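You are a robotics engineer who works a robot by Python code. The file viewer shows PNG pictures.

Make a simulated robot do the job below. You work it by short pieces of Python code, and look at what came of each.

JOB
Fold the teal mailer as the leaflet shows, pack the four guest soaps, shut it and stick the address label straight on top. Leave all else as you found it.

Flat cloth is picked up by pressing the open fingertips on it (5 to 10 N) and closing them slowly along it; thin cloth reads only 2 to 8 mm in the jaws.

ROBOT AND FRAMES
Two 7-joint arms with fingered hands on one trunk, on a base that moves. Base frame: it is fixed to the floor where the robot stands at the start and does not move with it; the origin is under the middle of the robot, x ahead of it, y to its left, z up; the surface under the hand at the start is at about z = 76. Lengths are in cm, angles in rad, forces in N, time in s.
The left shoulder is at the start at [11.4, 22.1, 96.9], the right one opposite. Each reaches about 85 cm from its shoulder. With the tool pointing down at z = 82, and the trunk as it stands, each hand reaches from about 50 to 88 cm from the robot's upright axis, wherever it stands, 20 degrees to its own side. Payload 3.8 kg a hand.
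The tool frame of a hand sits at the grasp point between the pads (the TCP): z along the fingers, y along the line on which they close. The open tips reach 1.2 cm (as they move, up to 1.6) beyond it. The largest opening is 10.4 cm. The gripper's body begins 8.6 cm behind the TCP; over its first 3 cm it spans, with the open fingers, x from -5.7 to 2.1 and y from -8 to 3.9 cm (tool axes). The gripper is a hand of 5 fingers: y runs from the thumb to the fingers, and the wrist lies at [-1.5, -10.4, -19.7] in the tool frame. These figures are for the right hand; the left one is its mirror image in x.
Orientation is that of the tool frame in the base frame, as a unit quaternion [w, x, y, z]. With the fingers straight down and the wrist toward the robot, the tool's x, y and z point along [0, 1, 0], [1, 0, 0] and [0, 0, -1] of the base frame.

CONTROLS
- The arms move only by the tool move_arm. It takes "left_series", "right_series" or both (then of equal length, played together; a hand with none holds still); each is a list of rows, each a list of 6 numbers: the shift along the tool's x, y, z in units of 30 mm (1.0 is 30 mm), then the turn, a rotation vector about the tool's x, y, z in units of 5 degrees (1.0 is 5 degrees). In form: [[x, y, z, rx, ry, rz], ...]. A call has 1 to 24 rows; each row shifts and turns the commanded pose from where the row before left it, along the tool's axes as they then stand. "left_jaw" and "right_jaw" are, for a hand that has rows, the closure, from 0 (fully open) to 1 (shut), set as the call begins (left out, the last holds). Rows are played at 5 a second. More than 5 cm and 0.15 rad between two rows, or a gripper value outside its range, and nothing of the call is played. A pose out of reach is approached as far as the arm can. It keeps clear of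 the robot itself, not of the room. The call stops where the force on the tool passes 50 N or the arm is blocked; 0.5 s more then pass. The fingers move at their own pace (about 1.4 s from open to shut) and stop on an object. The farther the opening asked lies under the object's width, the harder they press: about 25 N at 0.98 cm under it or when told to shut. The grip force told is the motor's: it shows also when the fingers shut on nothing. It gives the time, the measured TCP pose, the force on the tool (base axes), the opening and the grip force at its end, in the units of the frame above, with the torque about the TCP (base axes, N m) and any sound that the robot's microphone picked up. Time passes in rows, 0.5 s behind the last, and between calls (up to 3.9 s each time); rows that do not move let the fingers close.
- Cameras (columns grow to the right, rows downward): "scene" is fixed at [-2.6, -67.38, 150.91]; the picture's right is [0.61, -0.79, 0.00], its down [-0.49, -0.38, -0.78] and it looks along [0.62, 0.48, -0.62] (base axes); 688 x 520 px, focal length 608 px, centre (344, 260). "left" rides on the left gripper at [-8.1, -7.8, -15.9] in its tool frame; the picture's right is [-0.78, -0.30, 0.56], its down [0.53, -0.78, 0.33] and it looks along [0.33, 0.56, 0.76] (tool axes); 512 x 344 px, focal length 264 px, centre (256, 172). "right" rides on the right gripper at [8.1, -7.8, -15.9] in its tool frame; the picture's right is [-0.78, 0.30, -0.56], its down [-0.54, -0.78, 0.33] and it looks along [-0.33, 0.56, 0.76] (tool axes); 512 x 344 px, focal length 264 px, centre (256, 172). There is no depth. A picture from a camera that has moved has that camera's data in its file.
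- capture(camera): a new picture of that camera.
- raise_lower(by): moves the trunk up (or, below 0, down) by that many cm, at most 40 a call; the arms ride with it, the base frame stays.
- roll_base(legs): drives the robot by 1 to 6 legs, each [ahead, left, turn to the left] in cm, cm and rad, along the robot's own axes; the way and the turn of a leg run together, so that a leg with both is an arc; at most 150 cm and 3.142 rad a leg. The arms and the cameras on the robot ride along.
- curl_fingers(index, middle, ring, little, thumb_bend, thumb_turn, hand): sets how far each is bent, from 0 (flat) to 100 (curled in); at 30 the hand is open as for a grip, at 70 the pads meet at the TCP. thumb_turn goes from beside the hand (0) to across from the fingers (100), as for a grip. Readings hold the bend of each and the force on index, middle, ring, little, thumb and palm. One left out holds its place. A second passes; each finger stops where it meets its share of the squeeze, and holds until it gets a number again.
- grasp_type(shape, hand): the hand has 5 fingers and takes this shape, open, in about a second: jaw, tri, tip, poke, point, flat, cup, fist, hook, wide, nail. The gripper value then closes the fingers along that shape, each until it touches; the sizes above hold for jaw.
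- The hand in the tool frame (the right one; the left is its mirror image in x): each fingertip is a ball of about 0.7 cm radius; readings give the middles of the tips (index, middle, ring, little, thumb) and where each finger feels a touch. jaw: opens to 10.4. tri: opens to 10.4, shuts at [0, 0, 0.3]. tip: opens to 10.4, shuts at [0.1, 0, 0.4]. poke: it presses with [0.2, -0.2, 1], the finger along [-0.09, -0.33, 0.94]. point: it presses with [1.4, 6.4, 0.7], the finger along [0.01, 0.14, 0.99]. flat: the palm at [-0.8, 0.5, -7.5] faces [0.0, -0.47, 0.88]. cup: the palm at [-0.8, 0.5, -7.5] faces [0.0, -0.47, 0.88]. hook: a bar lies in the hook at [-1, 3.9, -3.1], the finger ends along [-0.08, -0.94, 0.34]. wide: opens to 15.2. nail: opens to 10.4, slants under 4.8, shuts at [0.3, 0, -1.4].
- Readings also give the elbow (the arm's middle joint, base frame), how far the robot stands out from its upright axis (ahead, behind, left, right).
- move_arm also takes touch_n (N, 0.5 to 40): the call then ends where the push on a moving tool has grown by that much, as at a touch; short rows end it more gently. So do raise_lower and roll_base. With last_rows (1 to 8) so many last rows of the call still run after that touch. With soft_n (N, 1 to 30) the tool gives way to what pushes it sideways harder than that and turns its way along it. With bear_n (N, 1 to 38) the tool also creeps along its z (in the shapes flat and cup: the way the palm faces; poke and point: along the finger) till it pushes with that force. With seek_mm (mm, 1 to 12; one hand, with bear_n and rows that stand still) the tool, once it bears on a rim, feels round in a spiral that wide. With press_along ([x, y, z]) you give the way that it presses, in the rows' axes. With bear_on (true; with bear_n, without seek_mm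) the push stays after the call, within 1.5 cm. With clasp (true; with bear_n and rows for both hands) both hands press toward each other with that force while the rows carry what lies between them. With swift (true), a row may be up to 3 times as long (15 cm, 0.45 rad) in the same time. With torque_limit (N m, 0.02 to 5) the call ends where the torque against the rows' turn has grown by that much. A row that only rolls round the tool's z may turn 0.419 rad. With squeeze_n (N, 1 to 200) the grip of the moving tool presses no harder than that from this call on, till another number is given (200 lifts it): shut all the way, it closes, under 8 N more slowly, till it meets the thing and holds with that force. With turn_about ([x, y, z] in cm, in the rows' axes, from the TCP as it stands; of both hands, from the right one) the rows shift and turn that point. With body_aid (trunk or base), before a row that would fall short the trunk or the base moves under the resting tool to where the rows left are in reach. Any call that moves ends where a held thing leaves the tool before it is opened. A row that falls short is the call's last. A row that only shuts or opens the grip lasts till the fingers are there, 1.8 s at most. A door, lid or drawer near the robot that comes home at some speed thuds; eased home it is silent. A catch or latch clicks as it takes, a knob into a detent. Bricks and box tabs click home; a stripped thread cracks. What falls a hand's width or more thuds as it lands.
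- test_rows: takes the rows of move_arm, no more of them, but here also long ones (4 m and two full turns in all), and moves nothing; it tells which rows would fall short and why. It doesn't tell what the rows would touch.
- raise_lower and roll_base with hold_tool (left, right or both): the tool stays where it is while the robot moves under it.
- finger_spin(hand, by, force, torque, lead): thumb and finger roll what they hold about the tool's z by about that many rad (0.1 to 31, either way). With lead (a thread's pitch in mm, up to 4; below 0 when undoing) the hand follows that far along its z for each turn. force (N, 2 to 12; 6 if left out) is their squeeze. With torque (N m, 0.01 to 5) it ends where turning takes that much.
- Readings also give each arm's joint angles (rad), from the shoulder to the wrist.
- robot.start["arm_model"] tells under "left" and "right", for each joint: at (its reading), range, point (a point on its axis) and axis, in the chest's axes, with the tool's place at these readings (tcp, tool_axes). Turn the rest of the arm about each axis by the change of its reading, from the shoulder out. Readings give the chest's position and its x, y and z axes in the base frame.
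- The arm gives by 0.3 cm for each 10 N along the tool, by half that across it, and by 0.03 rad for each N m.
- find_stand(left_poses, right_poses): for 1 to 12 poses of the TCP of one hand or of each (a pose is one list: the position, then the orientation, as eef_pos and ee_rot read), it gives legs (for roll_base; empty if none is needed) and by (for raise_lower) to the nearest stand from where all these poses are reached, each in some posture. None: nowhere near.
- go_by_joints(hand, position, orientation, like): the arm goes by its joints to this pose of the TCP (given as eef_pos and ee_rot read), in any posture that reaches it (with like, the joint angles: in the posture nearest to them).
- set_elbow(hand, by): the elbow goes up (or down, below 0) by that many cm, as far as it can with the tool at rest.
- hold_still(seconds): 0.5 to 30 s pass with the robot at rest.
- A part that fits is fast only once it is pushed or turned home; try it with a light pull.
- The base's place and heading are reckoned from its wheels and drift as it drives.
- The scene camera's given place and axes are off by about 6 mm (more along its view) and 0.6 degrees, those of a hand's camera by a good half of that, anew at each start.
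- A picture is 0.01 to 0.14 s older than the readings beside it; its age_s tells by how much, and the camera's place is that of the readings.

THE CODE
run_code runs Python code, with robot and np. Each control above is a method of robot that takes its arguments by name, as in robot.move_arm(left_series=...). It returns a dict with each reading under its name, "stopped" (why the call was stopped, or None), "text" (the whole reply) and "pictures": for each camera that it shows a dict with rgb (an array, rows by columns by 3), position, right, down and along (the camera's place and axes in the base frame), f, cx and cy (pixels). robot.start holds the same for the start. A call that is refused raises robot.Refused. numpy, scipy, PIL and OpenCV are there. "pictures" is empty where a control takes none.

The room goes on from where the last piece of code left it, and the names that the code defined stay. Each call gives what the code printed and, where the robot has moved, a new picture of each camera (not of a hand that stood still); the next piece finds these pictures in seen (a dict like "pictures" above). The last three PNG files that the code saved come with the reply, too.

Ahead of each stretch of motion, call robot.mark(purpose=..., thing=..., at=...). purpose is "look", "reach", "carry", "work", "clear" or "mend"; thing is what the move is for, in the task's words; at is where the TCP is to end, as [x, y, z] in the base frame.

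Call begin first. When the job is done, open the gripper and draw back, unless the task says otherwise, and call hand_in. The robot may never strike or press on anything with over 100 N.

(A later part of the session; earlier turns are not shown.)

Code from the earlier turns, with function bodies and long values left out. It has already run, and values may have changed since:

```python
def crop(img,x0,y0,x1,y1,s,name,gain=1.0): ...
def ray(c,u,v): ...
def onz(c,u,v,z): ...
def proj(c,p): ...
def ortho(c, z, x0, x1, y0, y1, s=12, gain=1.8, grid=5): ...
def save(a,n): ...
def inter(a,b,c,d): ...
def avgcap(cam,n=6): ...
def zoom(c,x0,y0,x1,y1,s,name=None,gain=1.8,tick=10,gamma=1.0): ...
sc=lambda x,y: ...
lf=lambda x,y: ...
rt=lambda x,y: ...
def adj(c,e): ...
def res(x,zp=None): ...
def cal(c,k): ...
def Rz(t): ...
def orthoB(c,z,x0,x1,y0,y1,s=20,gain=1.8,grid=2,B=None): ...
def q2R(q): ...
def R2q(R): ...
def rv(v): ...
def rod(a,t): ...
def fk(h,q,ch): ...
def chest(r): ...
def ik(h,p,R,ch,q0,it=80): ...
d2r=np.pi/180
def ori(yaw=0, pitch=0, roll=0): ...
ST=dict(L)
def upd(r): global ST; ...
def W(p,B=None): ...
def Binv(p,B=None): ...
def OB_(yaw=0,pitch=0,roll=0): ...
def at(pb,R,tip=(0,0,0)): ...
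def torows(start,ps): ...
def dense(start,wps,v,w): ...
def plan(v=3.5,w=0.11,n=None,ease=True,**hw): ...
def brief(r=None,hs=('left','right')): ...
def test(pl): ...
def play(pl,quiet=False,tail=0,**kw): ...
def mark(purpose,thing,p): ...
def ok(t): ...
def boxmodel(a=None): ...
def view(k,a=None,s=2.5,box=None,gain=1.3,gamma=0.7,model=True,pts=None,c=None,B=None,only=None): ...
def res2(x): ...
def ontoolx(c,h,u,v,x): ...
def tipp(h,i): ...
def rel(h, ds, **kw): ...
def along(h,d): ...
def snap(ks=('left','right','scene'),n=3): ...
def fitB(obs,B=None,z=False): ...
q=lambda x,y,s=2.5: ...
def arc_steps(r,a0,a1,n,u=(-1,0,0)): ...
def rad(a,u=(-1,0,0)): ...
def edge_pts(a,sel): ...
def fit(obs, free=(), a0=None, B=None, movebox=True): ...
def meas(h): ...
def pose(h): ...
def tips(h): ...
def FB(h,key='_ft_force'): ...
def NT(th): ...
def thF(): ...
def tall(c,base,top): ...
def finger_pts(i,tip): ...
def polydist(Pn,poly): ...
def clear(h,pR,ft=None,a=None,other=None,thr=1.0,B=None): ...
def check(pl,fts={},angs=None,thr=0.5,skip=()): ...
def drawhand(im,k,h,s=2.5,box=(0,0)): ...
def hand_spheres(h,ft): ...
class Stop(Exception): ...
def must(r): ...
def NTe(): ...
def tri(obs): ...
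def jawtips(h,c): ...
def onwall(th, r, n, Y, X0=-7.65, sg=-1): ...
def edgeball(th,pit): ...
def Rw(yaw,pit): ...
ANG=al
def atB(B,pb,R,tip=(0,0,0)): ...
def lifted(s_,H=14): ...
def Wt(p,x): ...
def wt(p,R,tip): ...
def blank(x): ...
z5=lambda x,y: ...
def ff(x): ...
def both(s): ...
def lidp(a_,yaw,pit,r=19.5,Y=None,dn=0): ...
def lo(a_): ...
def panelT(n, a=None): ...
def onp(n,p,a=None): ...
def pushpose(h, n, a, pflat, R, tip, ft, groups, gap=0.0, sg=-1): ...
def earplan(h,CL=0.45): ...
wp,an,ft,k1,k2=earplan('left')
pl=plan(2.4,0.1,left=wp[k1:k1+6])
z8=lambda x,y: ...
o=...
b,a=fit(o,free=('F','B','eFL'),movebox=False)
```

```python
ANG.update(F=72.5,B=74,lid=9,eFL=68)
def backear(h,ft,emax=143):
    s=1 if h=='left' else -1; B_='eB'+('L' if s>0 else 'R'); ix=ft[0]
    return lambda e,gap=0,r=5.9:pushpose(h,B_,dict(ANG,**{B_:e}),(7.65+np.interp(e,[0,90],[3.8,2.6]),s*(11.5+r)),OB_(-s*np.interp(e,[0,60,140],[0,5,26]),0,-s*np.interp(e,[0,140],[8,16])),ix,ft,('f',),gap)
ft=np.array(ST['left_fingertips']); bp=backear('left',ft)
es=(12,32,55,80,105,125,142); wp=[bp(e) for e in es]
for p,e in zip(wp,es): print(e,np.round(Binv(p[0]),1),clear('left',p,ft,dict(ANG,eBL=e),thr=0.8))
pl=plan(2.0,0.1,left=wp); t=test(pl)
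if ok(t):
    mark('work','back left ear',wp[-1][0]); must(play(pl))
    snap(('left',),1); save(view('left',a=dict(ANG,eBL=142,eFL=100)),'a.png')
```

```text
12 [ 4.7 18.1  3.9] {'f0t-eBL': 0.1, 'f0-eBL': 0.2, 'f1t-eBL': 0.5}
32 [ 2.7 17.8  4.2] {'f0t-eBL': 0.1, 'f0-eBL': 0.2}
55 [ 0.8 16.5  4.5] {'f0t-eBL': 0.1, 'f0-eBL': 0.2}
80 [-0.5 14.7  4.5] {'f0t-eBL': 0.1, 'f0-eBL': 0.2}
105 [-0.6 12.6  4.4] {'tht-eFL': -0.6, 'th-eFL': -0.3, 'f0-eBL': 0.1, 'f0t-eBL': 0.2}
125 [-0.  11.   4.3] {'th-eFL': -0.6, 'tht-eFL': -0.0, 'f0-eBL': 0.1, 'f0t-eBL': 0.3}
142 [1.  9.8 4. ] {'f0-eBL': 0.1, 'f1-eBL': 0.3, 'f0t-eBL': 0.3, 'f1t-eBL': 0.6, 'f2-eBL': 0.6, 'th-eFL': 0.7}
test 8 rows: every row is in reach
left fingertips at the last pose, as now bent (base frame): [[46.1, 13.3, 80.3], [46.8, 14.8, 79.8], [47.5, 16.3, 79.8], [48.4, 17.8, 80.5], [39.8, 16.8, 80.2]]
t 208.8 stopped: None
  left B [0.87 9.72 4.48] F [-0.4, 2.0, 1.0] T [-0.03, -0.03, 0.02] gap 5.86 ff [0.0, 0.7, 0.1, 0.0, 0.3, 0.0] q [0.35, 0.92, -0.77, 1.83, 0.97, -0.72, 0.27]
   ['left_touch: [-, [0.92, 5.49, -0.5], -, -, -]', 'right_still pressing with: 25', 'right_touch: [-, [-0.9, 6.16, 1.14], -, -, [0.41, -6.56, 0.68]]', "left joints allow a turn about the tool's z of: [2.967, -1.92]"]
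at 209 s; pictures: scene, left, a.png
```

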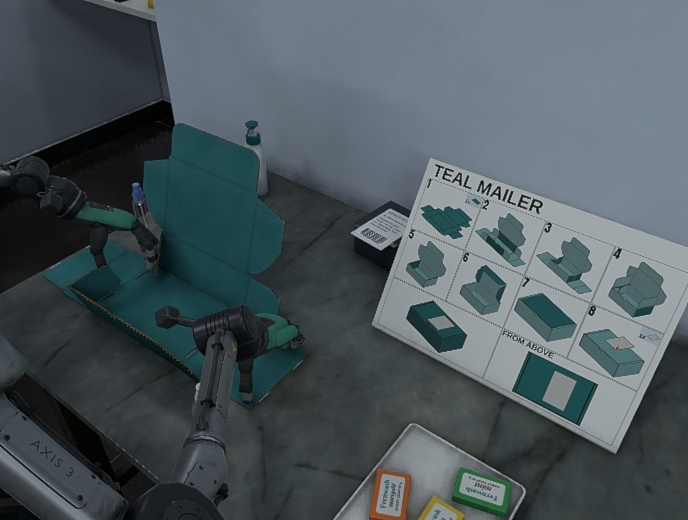

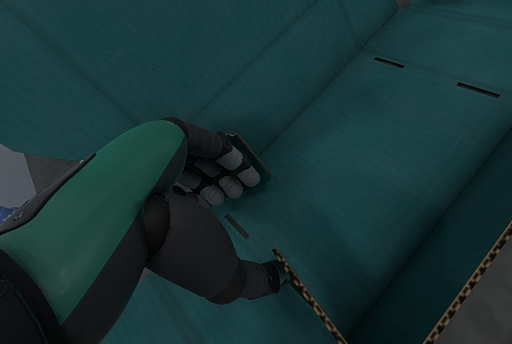

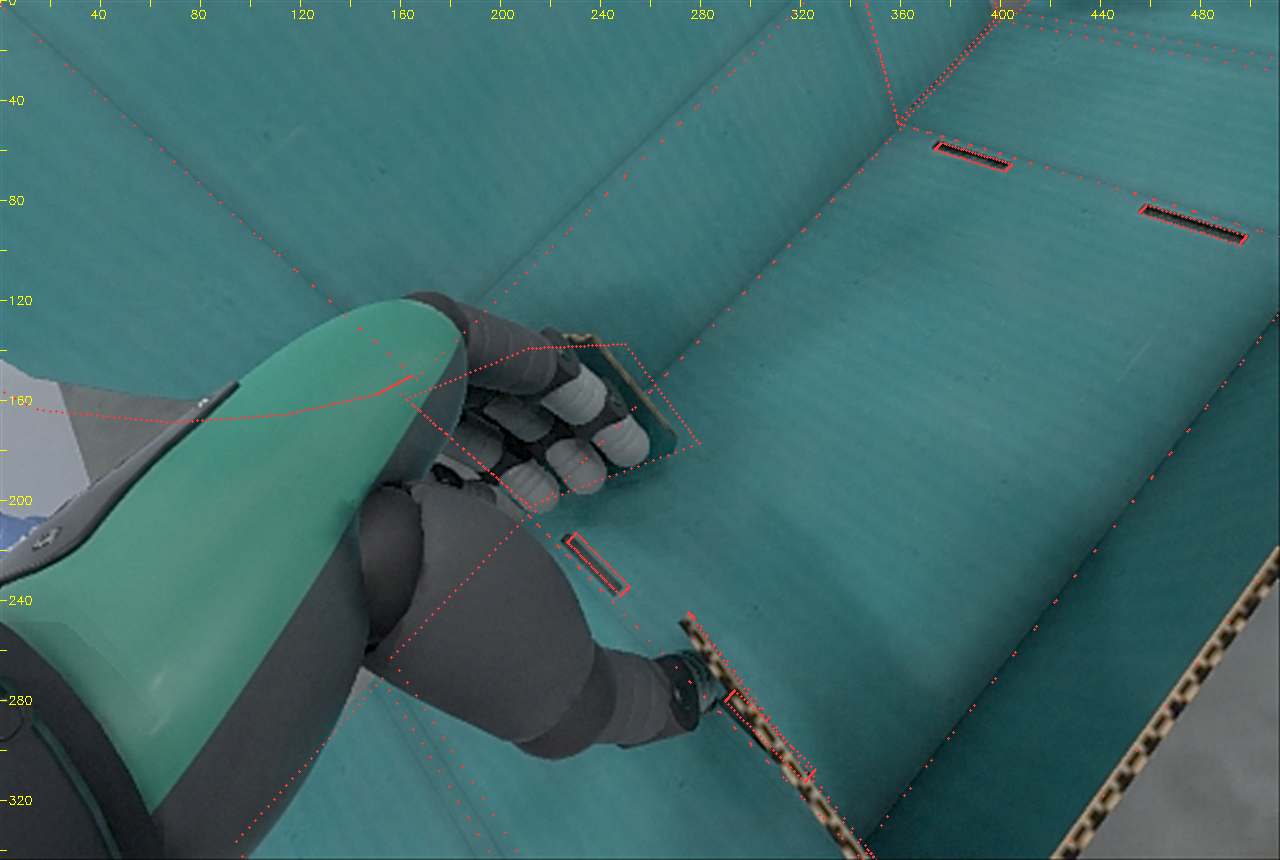

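```python
ANG.update(eBL=70,B=70)
ft=np.array(ST['left_fingertips'])
YH=6.5
wp=[bp(118),bp(92),bp(68,1.0,6.0)]
wp+=[at([-1.2,16.4,9.0],OB_(-4,2,-6)),at([-4.5,13.0,11.6],OB_(-2,5,-2)),at([-9.0,YH+0.4,10.2],OB_(0,8,0)),at([-9.3,YH,5.2],OB_(0,8,0))]
pl=plan(2.8,0.1,left=wp); check(pl,{'left':ft},thr=0.7); t=test(pl)
if ok(t):
    mark('reach','mailer front wall',wp[-1][0]); r=play(pl)
    snap(n=2); save(view('left'),'left.png'); save(view('scene',s=4,box=(0,80,330,420)),'z.png')
```

```text
check left {'th-eFL': (-0.9, 1), 'tht-eFL': (-0.8, 1), 'f3t-eBL': (-0.5, 0), 'f2t-eBL': (-0.5, 1), 'f2-eBL': (-0.3, 1), 'f3-eBL': (-0.2, 0), 'f1t-eBL': (-0.2, 2), 'f1-eBL': (-0.0, 1), 'f0-eBL': (0.0, 2), 'f0t-eBL': (0.3, 2)}
test 13 rows: every row is in reach
left fingertips at the last pose, as now bent (base frame): [[36.5, 11.5, 81.3], [36.6, 13.2, 81.3], [36.5, 14.8, 81.7], [36.5, 16.3, 82.9], [29.4, 11.9, 80.4]]
t 215.1 stopped: None
  left B [-9.28  6.65  4.98] F [0.4, -0.3, 0.8] T [-0.02, -0.02, 0.01] gap 5.75 ff [0.0, 0.0, 0.0, 0.0, 0.1, 0.0] q [-0.06, 0.76, -0.83, 2.27, -0.32, -1.22, 1.17]
   ['right_still pressing with: 25', 'right_touch: [-, [-0.9, 6.15, 1.09], -, -, [0.4, -6.61, 0.71]]', "left joints allow a turn about the tool's z of: [5.236, -1.396]"]
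at 217 s; pictures: scene, left, left.png, z.png
```

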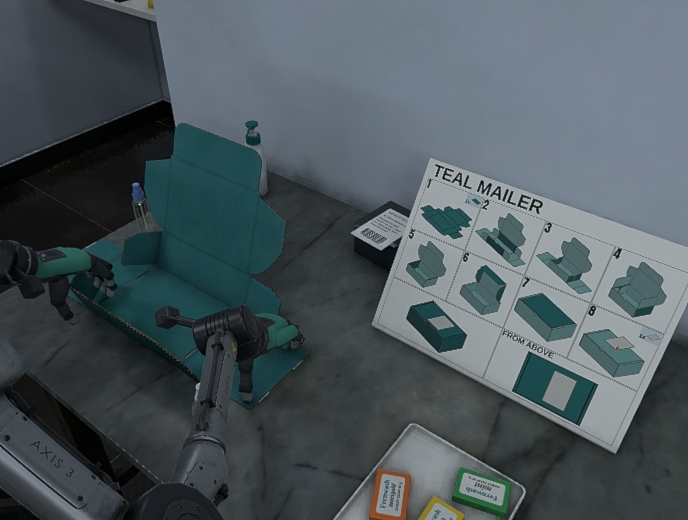

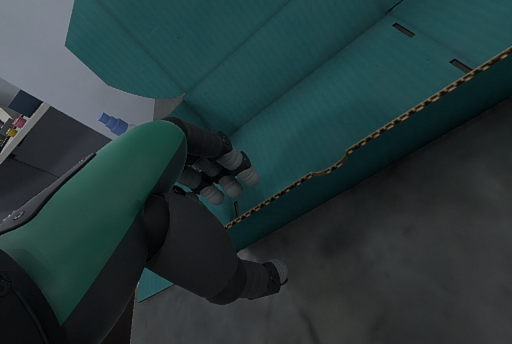

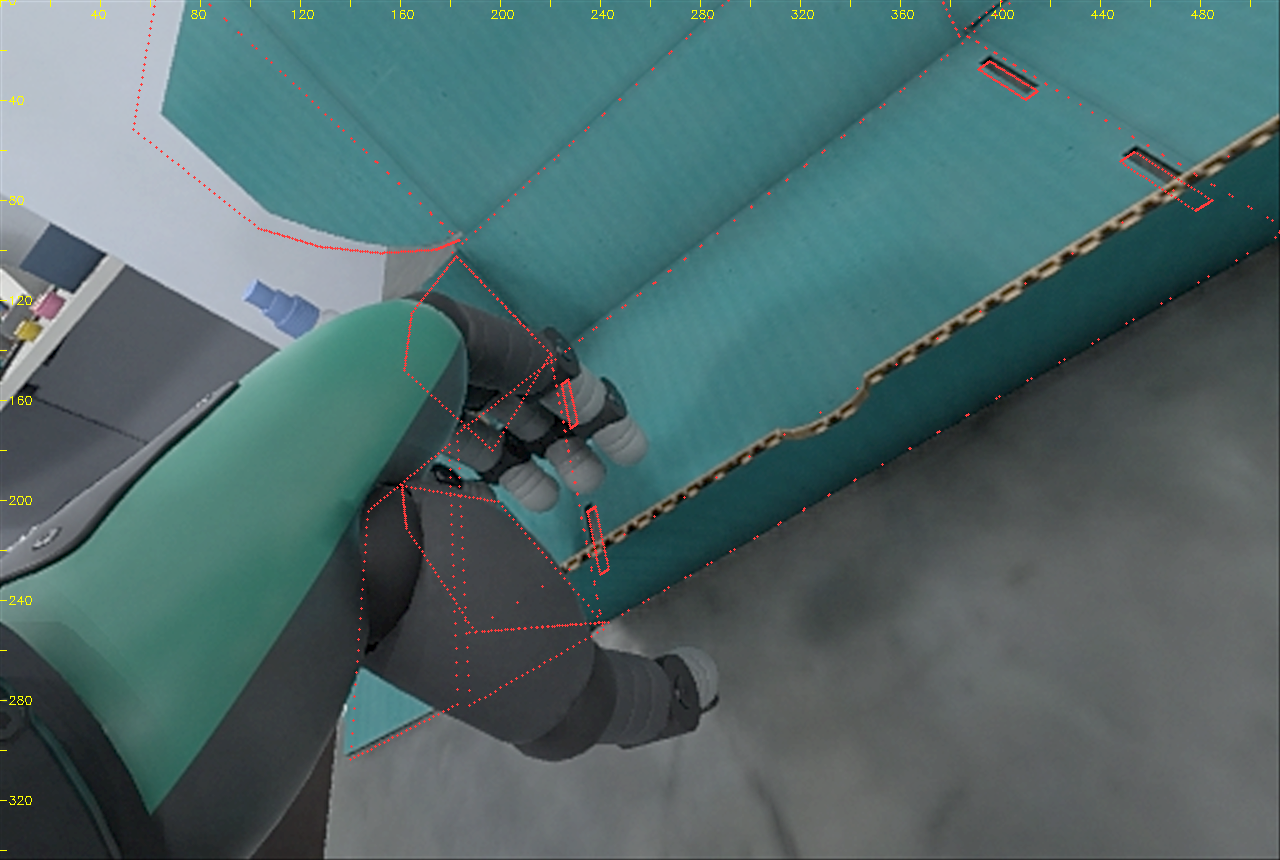

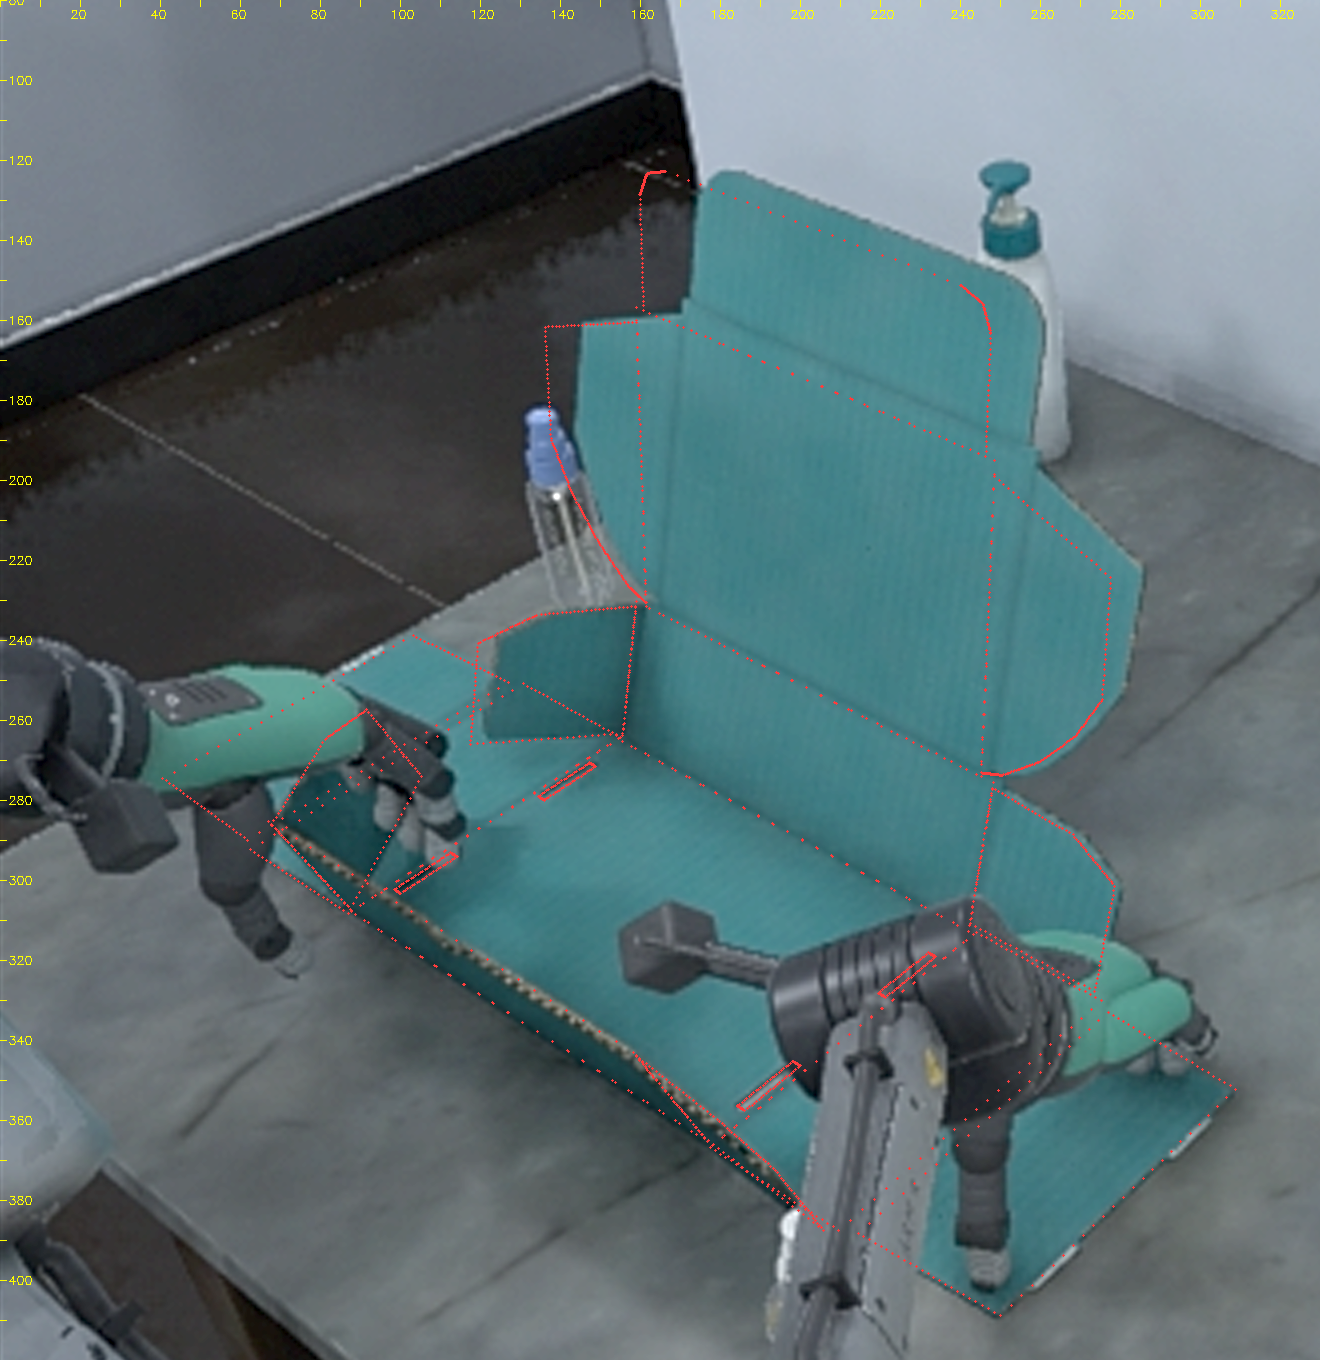

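```python
ANG.update(B=68,lid=3,eBL=76)
mark('work','mailer front wall',W([-7.9,YH,5.2]))
r=upd(robot.move_arm(left_series=[[0]*6]*8,left_jaw=1.0,squeeze_n=18)); brief(r,('left',)); print(tips('left'))
tp=tips('left'); xm=(tp[4,0]+tp[:3,0].min())/2; zc=tp[4,2]; p0=Binv(pose('left')[0])
d=np.array([-7.65-0.09-zc*np.tan(2*d2r)-xm,0,0.22]); print(d)
pl=plan(0.6,0.05,left=[at(p0+d,OB_(0,3,0))]); must(play(pl))
r=upd(robot.move_arm(left_series=[[0]*6]*3,bear_n=13,bear_on=True)); brief(r); print(tips('left'))
ANG['F']=88
snap(n=2); save(view('left'),'left.png'); save(view('right'),'right.png')
```

```text
t 220.8 stopped: None
  left B [-9.27  6.65  4.95] F [0.5, 0.4, -1.0] T [0.06, -0.03, -0.1] gap 0.02 ff [8.7, 3.7, 3.8, 0.9, 16.8, 0.0] q [-0.06, 0.76, -0.84, 2.27, -0.33, -1.22, 1.17]
   ['left_mean force: [0.11, 0.13, 0.21]', 'left_touch: [[-0.64, 0.0, 0.52], [1.15, 0.16, 0.42], [2.68, -0.08, 0.17], [4.23, -0.22, -1.24], [-0.01, -0.31, 0.18]]', 'right_mean force: [-1.06, -0.77, 24.76]', 'right_still pressing with: 25', 'right_touch: [-, [-0.92, 6.17, 1.11], -, -, [0.36, -6.51, 0.75]]', "left joints allow a turn about the tool's z of: [5.236, -1.396]"]
[[-8.7   6.02  4.59]
 [-8.66  7.76  4.7 ]
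 [-8.76  9.33  4.91]
 [-9.22 10.8   6.29]
 [-9.99  6.68  4.48]]
[1.48 0.   0.22]
t 222.5 stopped: None
  left B [-7.82  6.58  5.16] F [-1.5, 1.2, -0.6] T [-0.01, 0.08, -0.22] gap 0.02 ff [7.5, 2.9, 3.5, 3.2, 18.9, 0.0] q [0.04, 0.74, -0.82, 2.24, -0.14, -1.29, 1.09]
   ['left_touch: [[-0.58, -0.02, 0.42], [1.06, 0.0, 0.33], [2.73, 0.0, 0.07], [4.29, -0.08, -1.2], [0.03, -0.29, 0.26]]', 'right_still pressing with: 25', 'right_touch: [-, [-0.86, 6.22, 1.24], -, -, [0.51, -6.5, 0.75]]', "left joints allow a turn about the tool's z of: [4.538, -1.396]"]
t 223.7 stopped: None
  left B [-7.63  6.46  4.69] F [-3.8, 2.9, 15.2] T [0.08, 0.11, -0.24] gap 0.02 ff [8.2, 2.8, 3.8, 3.7, 21.1, 0.0] q [0.04, 0.74, -0.82, 2.23, -0.14, -1.28, 1.09]
  right B [ -0.39 -23.81   0.33] F [-0.7, -2.0, 24.1] T [-0.09, 0.05, 0.03] gap 9.4 ff [0.1, 12.0, 0.0, 0.1, 12.3, 0.0] q [0.17, 0.84, -0.7, 1.9, 0.37, -0.82, 0.54]
   ['left_mean force: [-3.35, 2.24, 11.13]', 'left_still pressing with: 13', 'left_touch: [[-0.72, 0.05, 0.38], [1.1, -0.05, 0.27], [2.86, 0.0, -0.01], [4.33, -0.03, -1.26], [-0.01, -0.33, 0.34]]', 'right_mean force: [-0.19, -0.85, 24.19]', 'right_still pressing with: 25', 'right_touch: [-, [-0.91, 6.28, 1.19], -, -, [0.39, -6.48, 0.71]]', "left joints allow a turn about the tool's z of: [4.538, -1.396]"]
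[[-7.35  5.8   4.75]
 [-7.19  7.68  4.93]
 [-7.27  9.29  5.17]
 [-7.32 10.82  6.34]
 [-8.46  6.52  4.75]]
at 225 s; pictures: scene, left, left.png, right.png
```

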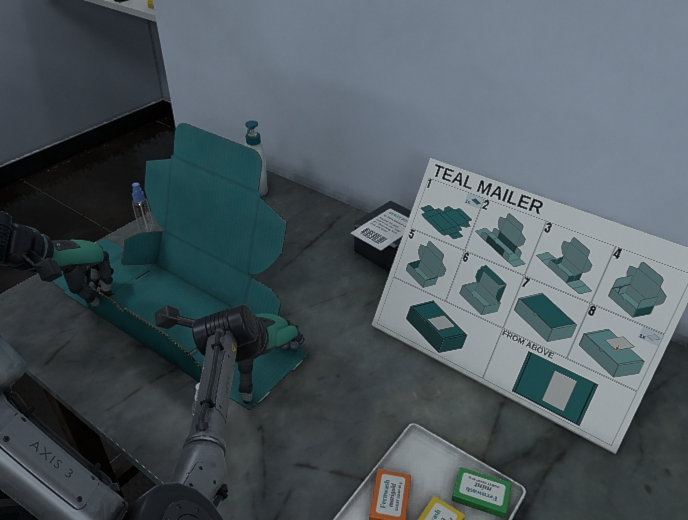

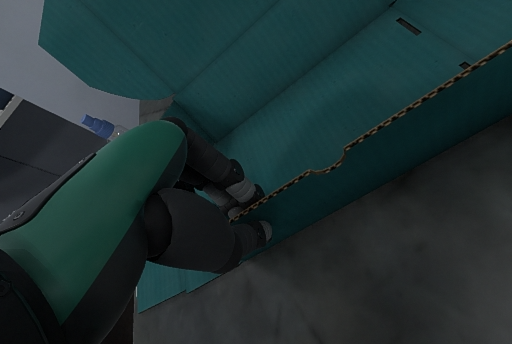

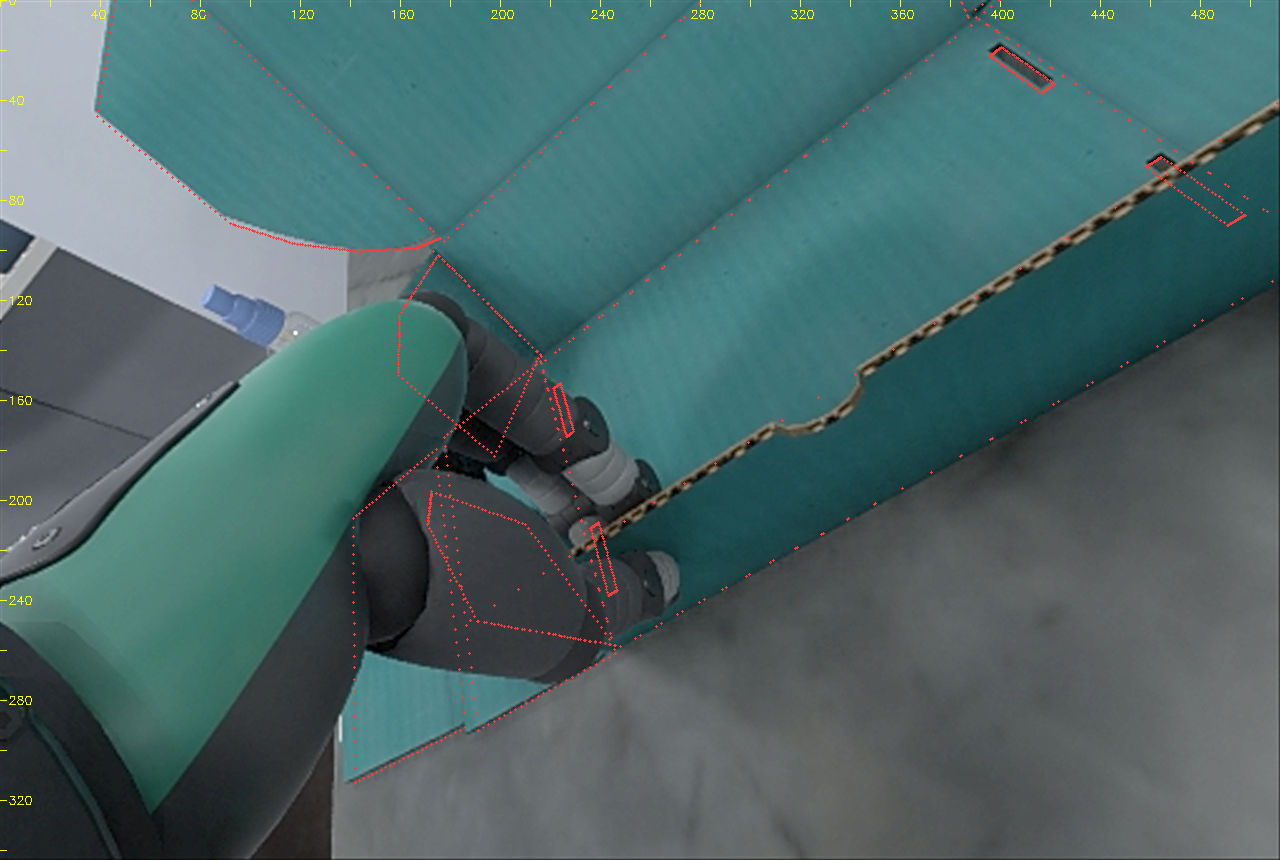

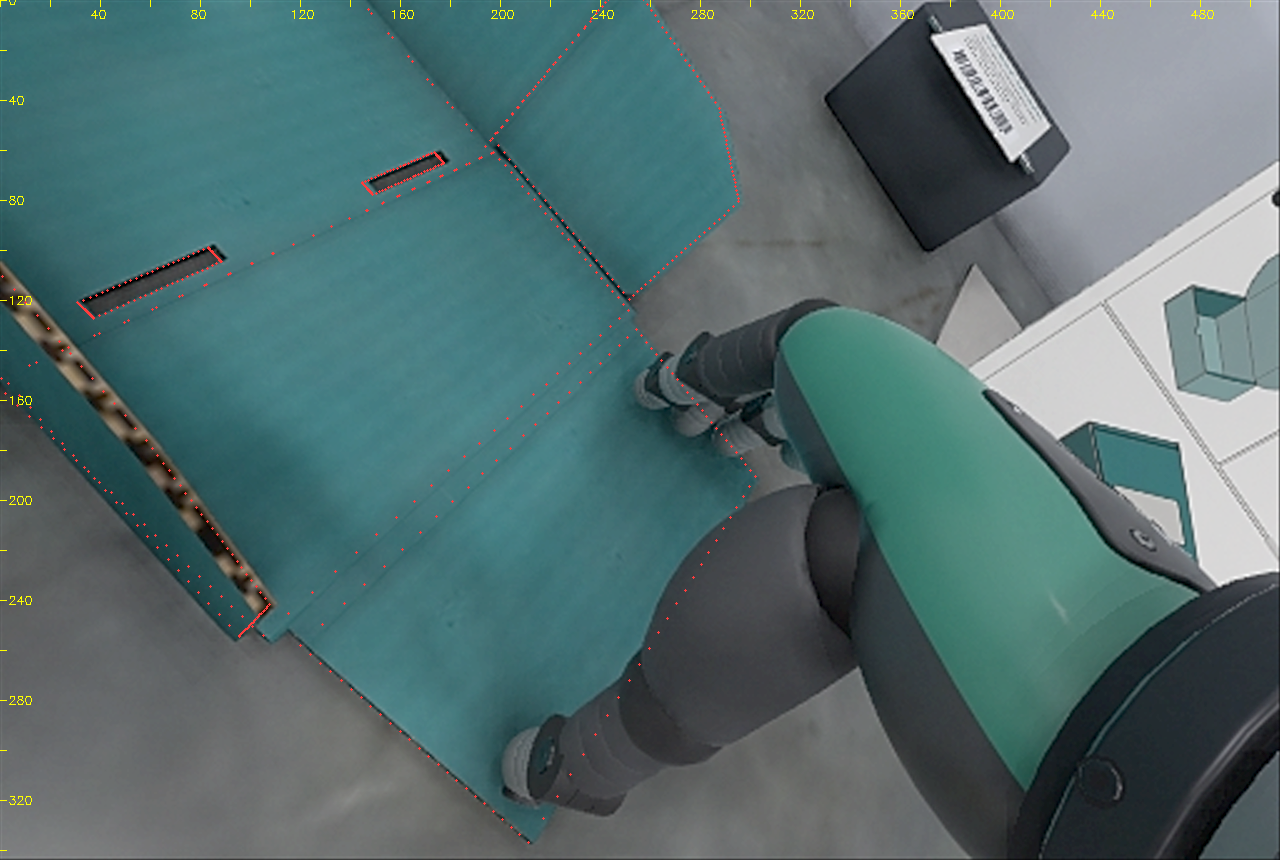

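```python
h='right'; s=-1; ft=np.array(ST['left_fingertips'])*0+jawtips('right',0.45); th_,ix=ft[4],ft[0]
fp=lambda e,gap=0,r=5.7:pushpose(h,'eFR',dict(ANG,eFR=e),(-7.65-np.interp(e,[0,90],[4.2,3.6]),s*(11.5+r)),OB_(np.interp(e,[0,60,140],[10,6,10]),0,np.interp(e,[0,140],[2,14])),th_,ft,('th',),gap)
bp=backear('right',ft)
wA=[at([-1.2,-23.4,3.0],OB_(17,0)),at([-5.6,-21.0,4.3],OB_(13,0,1)),at([-10.0,-19.4,4.2],OB_(11,0,2),th_),fp(-3,0.8)]
eF=(8,30,55,80,105,125,143); wB=[fp(e) for e in eF]
wC=[fp(120),fp(96),fp(74,1.0,6.2),at([7.8,-20.4,4.3],OB_(0,0,7),ix),at([10.4,-20.1,4.0],OB_(0,0,8),ix),bp(0,0.5,6.0)]
eB=(12,32,55,80,105,125,143); wD=[bp(e) for e in eB]
O=(meas('left'),None)
for p in wA: print('A',np.round(Binv(p[0]),1),clear(h,p,ft,ANG,O,thr=0.8))
for p,e in zip(wB,eF): print(e,np.round(Binv(p[0]),1),clear(h,p,ft,dict(ANG,eFR=e),O,thr=0.8))
for p in wC[2:]: print('C',np.round(Binv(p[0]),1),clear(h,p,ft,dict(ANG,eFR=74),O,thr=0.8))
for p,e in zip(wD,eB): print(e,np.round(Binv(p[0]),1),clear(h,p,ft,dict(ANG,eFR=100 if e>100 else 74,eBR=e),O,thr=0.8))
t=test(plan(3,0.1,right=wA+wB+wC+wD))
```

```text
A [ -1.2 -23.4   3. ] {}
A [ -5.6 -21.    4.3] {}
A [ -6.4 -18.7   4.4] {}
A [ -6.2 -16.5   4.4] {'tht-eFR': 0.8}
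8 [ -4.3 -16.7   4.4] {'tht-eFR': 0.1, 'th-eFR': 0.6}
30 [ -2.2 -16.4   4.3] {'tht-eFR': 0.1, 'th-eFR': 0.6}
55 [ -0.1 -15.2   4.2] {'tht-eFR': 0.1, 'th-eFR': 0.5}
80 [  1.3 -13.    4.1] {'tht-eFR': 0.1, 'th-eFR': 0.4}
105 [  1.5 -10.5   4. ] {'tht-eFR': 0.1, 'th-eFR': 0.2}
125 [ 1.1 -8.6  4. ] {'th-eFR': 0.1, 'tht-eFR': 0.2}
143 [ 0.2 -7.2  4. ] {'th-eFR': 0.1, 'tht-eFR': 0.3}
C [  1.2 -14.7   4.1] {}
C [  4.3 -21.    4.6] {}
C [  6.9 -20.7   4.3] {}
C [  7.  -18.1   3.2] {'f0-eBR': 0.6}
12 [  5.3 -18.2   3.7] {'f0-eBR': 0.1, 'f0t-eBR': 0.3}
32 [  3.3 -17.9   4.3] {'f0-eBR': 0.1, 'f0t-eBR': 0.3}
55 [  1.3 -16.6   4.7] {'f0-eBR': 0.1, 'f0t-eBR': 0.1}
80 [  0.1 -14.7   4.9] {'f0-eBR': 0.1, 'f0t-eBR': 0.1}
105 [ -0.1 -12.5   4.9] {'f0-eBR': 0.1, 'f0t-eBR': 0.2}
125 [  0.6 -10.9   4.7] {'f0-eBR': 0.1, 'f0t-eBR': 0.2, 'tht-eFR': 0.7, 'f1-eBR': 0.7}
143 [ 1.6 -9.6  4.3] {'tht-eFR': -0.1, 'f0-eBR': 0.1, 'f1-eBR': 0.1, 'f0t-eBR': 0.3, 'th-eFR': 0.4, 'f1t-eBR': 0.4, 'f2-eBR': 0.5, 'f2t-eBR': 0.7}
test 24 rows: every row is in reach
right fingertips at the last pose, as now bent (base frame): [[49.0, -0.9, 79.3], [49.8, -2.3, 78.8], [50.5, -3.8, 78.7], [51.1, -5.6, 80.0], [38.8, -6.7, 79.6]]
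at 228 s; pictures: scene
```

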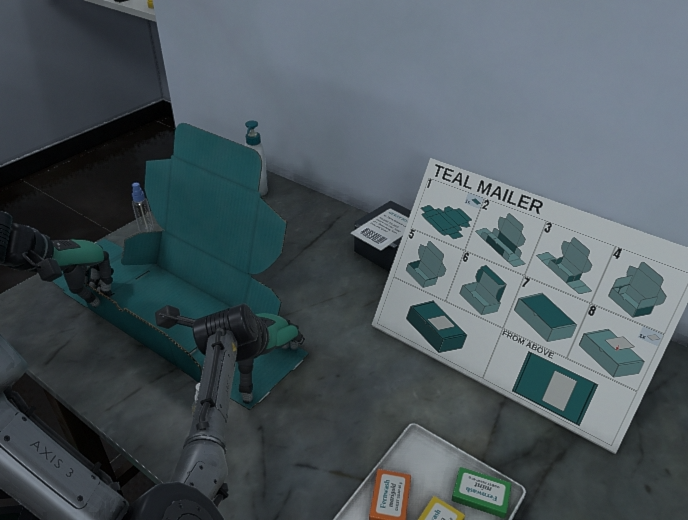

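```python
wB[-1]=fp(140)
mark('reach','front right ear',wA[-1][0])
r=play(plan(2.0,0.1,right=wA),right_jaw=0.45)
if r['stopped']:
    print('again'); r=must(play(plan(2.0,0.1,right=wA)))
mark('work','front right ear',wB[-1][0]); must(play(plan(2.0,0.1,right=wB)))
snap(('right',),1); save(view('right',a=dict(ANG,eFR=140)),'a.png')
mark('reach','back right ear',wC[-1][0]); must(play(plan(2.4,0.1,right=wC)))
snap(('right',),1); save(view('right',a=dict(ANG,eFR=74)),'b.png'); brief()
```

```text
t 230.2 stopped: None
  right B [ -6.46 -16.67   3.78] F [-0.7, -0.1, 0.8] T [0.0, 0.01, -0.05] gap 5.68 ff [0.1, 0.1, 0.0, 0.0, 0.0, 0.1] q [0.06, 0.71, -0.72, 2.14, 0.12, -1.13, 0.79]
   ['left_still pressing with: 13', 'left_touch: [[-0.69, -0.11, 0.3], [1.07, -0.14, 0.29], [2.81, -0.06, 0.03], [4.31, -0.17, -1.2], [-0.04, -0.39, 0.36]]', "right joints allow a turn about the tool's z of: [1.571, -4.014]"]
t 233.0 stopped: None
  right B [ 0.42 -7.52  3.86] F [0.6, -1.0, 1.0] T [0.01, 0.05, 0.03] gap 5.66 ff [0.0, 0.1, 0.0, 0.0, 0.9, 0.0] q [0.26, 0.44, -0.76, 1.85, 0.24, -1.03, 0.74]
   ['left_still pressing with: 13', 'left_touch: [[-0.78, 0.0, 0.36], [1.12, -0.11, 0.47], [2.69, -0.11, 0.0], [4.18, -0.35, -1.31], [-0.04, -0.26, 0.26]]', 'right_touch: [-, -, -, -, [0.67, -5.03, -1.58]]', "right joints allow a turn about the tool's z of: [1.571, -3.491]"]
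t 235.4 stopped: None
  right B [  7.02 -17.96   3.21] F [0.0, 0.0, -0.4] T [0.0, 0.01, -0.01] gap 5.84 ff [0.1, 0.0, 0.0, 0.1, 0.0, 0.1] q [0.34, 0.52, -0.66, 1.71, 0.27, -1.03, 0.74]
   ['left_still pressing with: 13', 'left_touch: [[-0.65, 0.1, 0.48], [1.11, -0.11, 0.37], [2.66, -0.2, -0.05], [4.22, -0.39, -1.31], [0.02, -0.24, 0.18]]', "right joints allow a turn about the tool's z of: [2.618, -2.443]"]
t 235.4 stopped: None
  left B [-7.54  6.35  4.73] F [-2.5, -0.5, 12.3] T [0.02, 0.01, -0.15] gap 0.02 ff [10.6, 1.8, 3.6, 1.4, 18.3, 0.1] q [0.04, 0.74, -0.82, 2.23, -0.15, -1.27, 1.09]
  right B [  7.02 -17.96   3.21] F [0.0, 0.0, -0.4] T [0.0, 0.01, -0.01] gap 5.84 ff [0.1, 0.0, 0.0, 0.1, 0.0, 0.1] q [0.34, 0.52, -0.66, 1.71, 0.27, -1.03, 0.74]
at 235 s; pictures: scene, right, a.png, b.png
```

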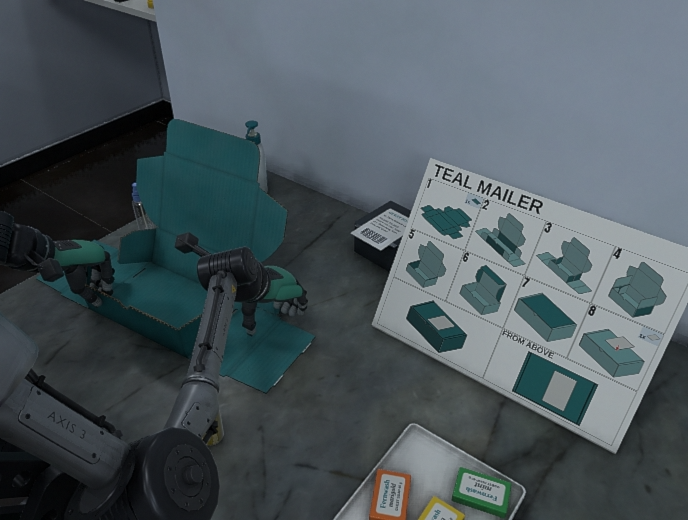

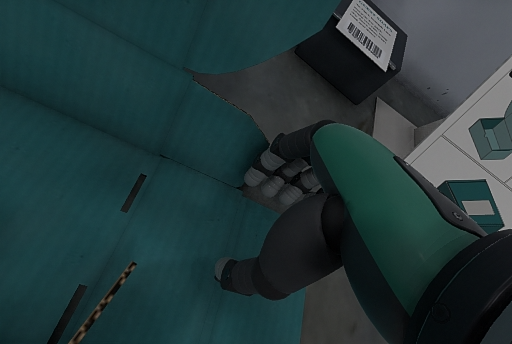

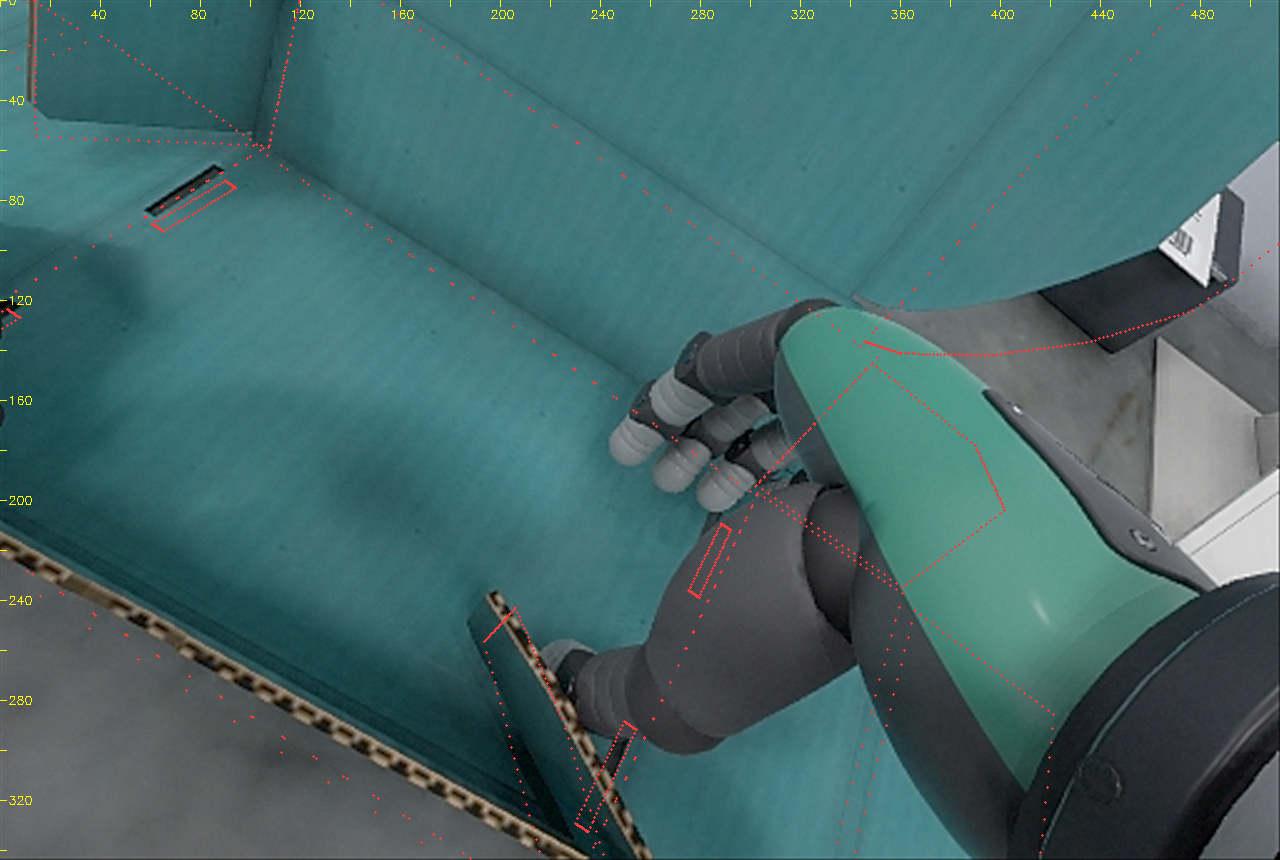

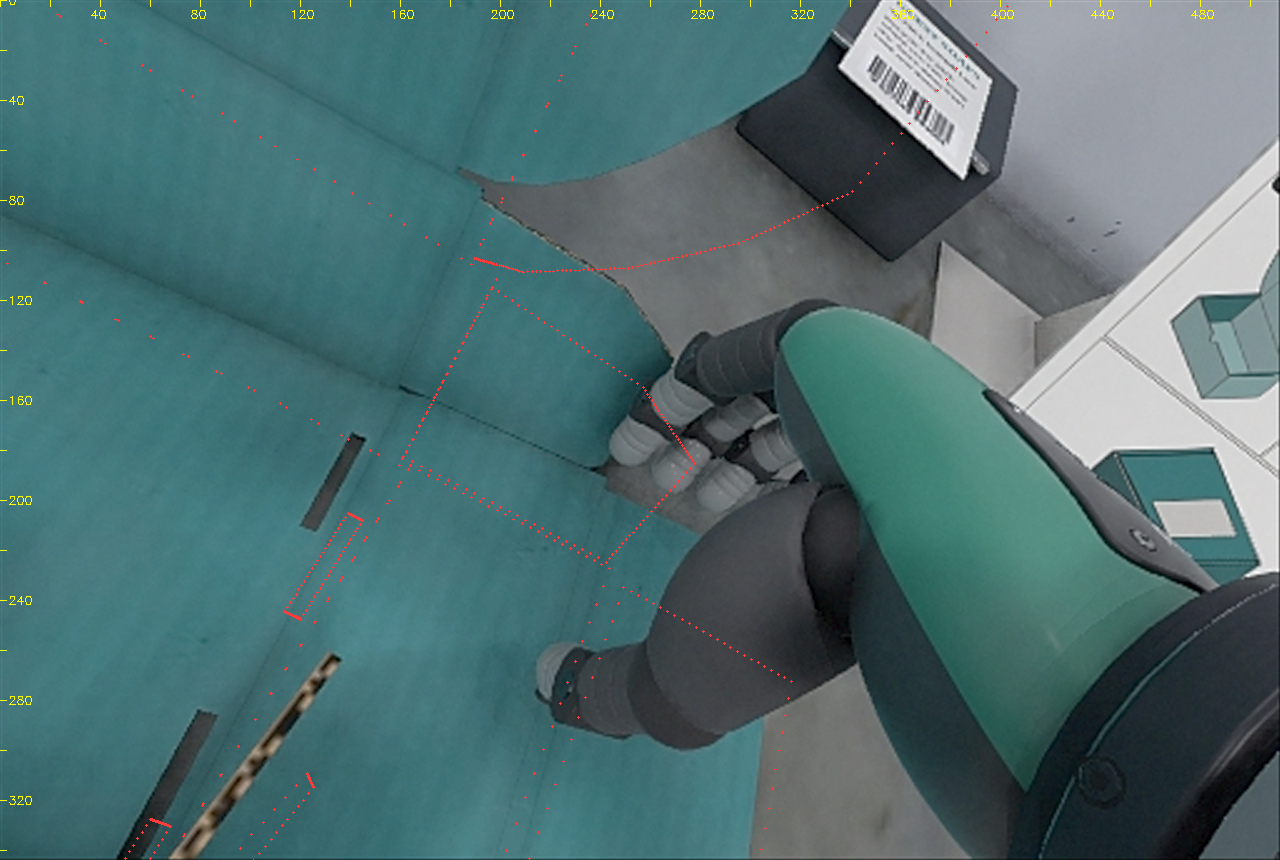

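```python
snap()
o=[('right','slotR1','c',q(334,483)),('right','base',1,q(400,388)),('right','lid',0,q(458,169)),('right','eBR',3,q(625,286)),('right','eBR',1,q(600,468)),('right','eFR',2,q(335,657)),('right','slotR-1',0,q(198,711))][:-1]
b,a=fit(o,free=('B','eFR','eBR'),a0=dict(ANG,eFR=76,eBR=0))
save(view('right',a=a,B=b),'right.png'); save(view('left',a=a,B=b),'left.png'); save(view('scene',s=4,box=(0,80,330,420),a=a,B=b),'z.png')
```

```text
box [43.92  6.76 76.28] 0.066 {'B': np.float64(62.5), 'eFR': np.float64(72.1), 'eBR': np.float64(-6.5)} res [-3.7 -0.3 -0.   3.6  0.9  3.  -0.7  0.1 -2.1  0.   0.9 -1.3]
at 235 s; pictures: right.png, left.png, z.png
```

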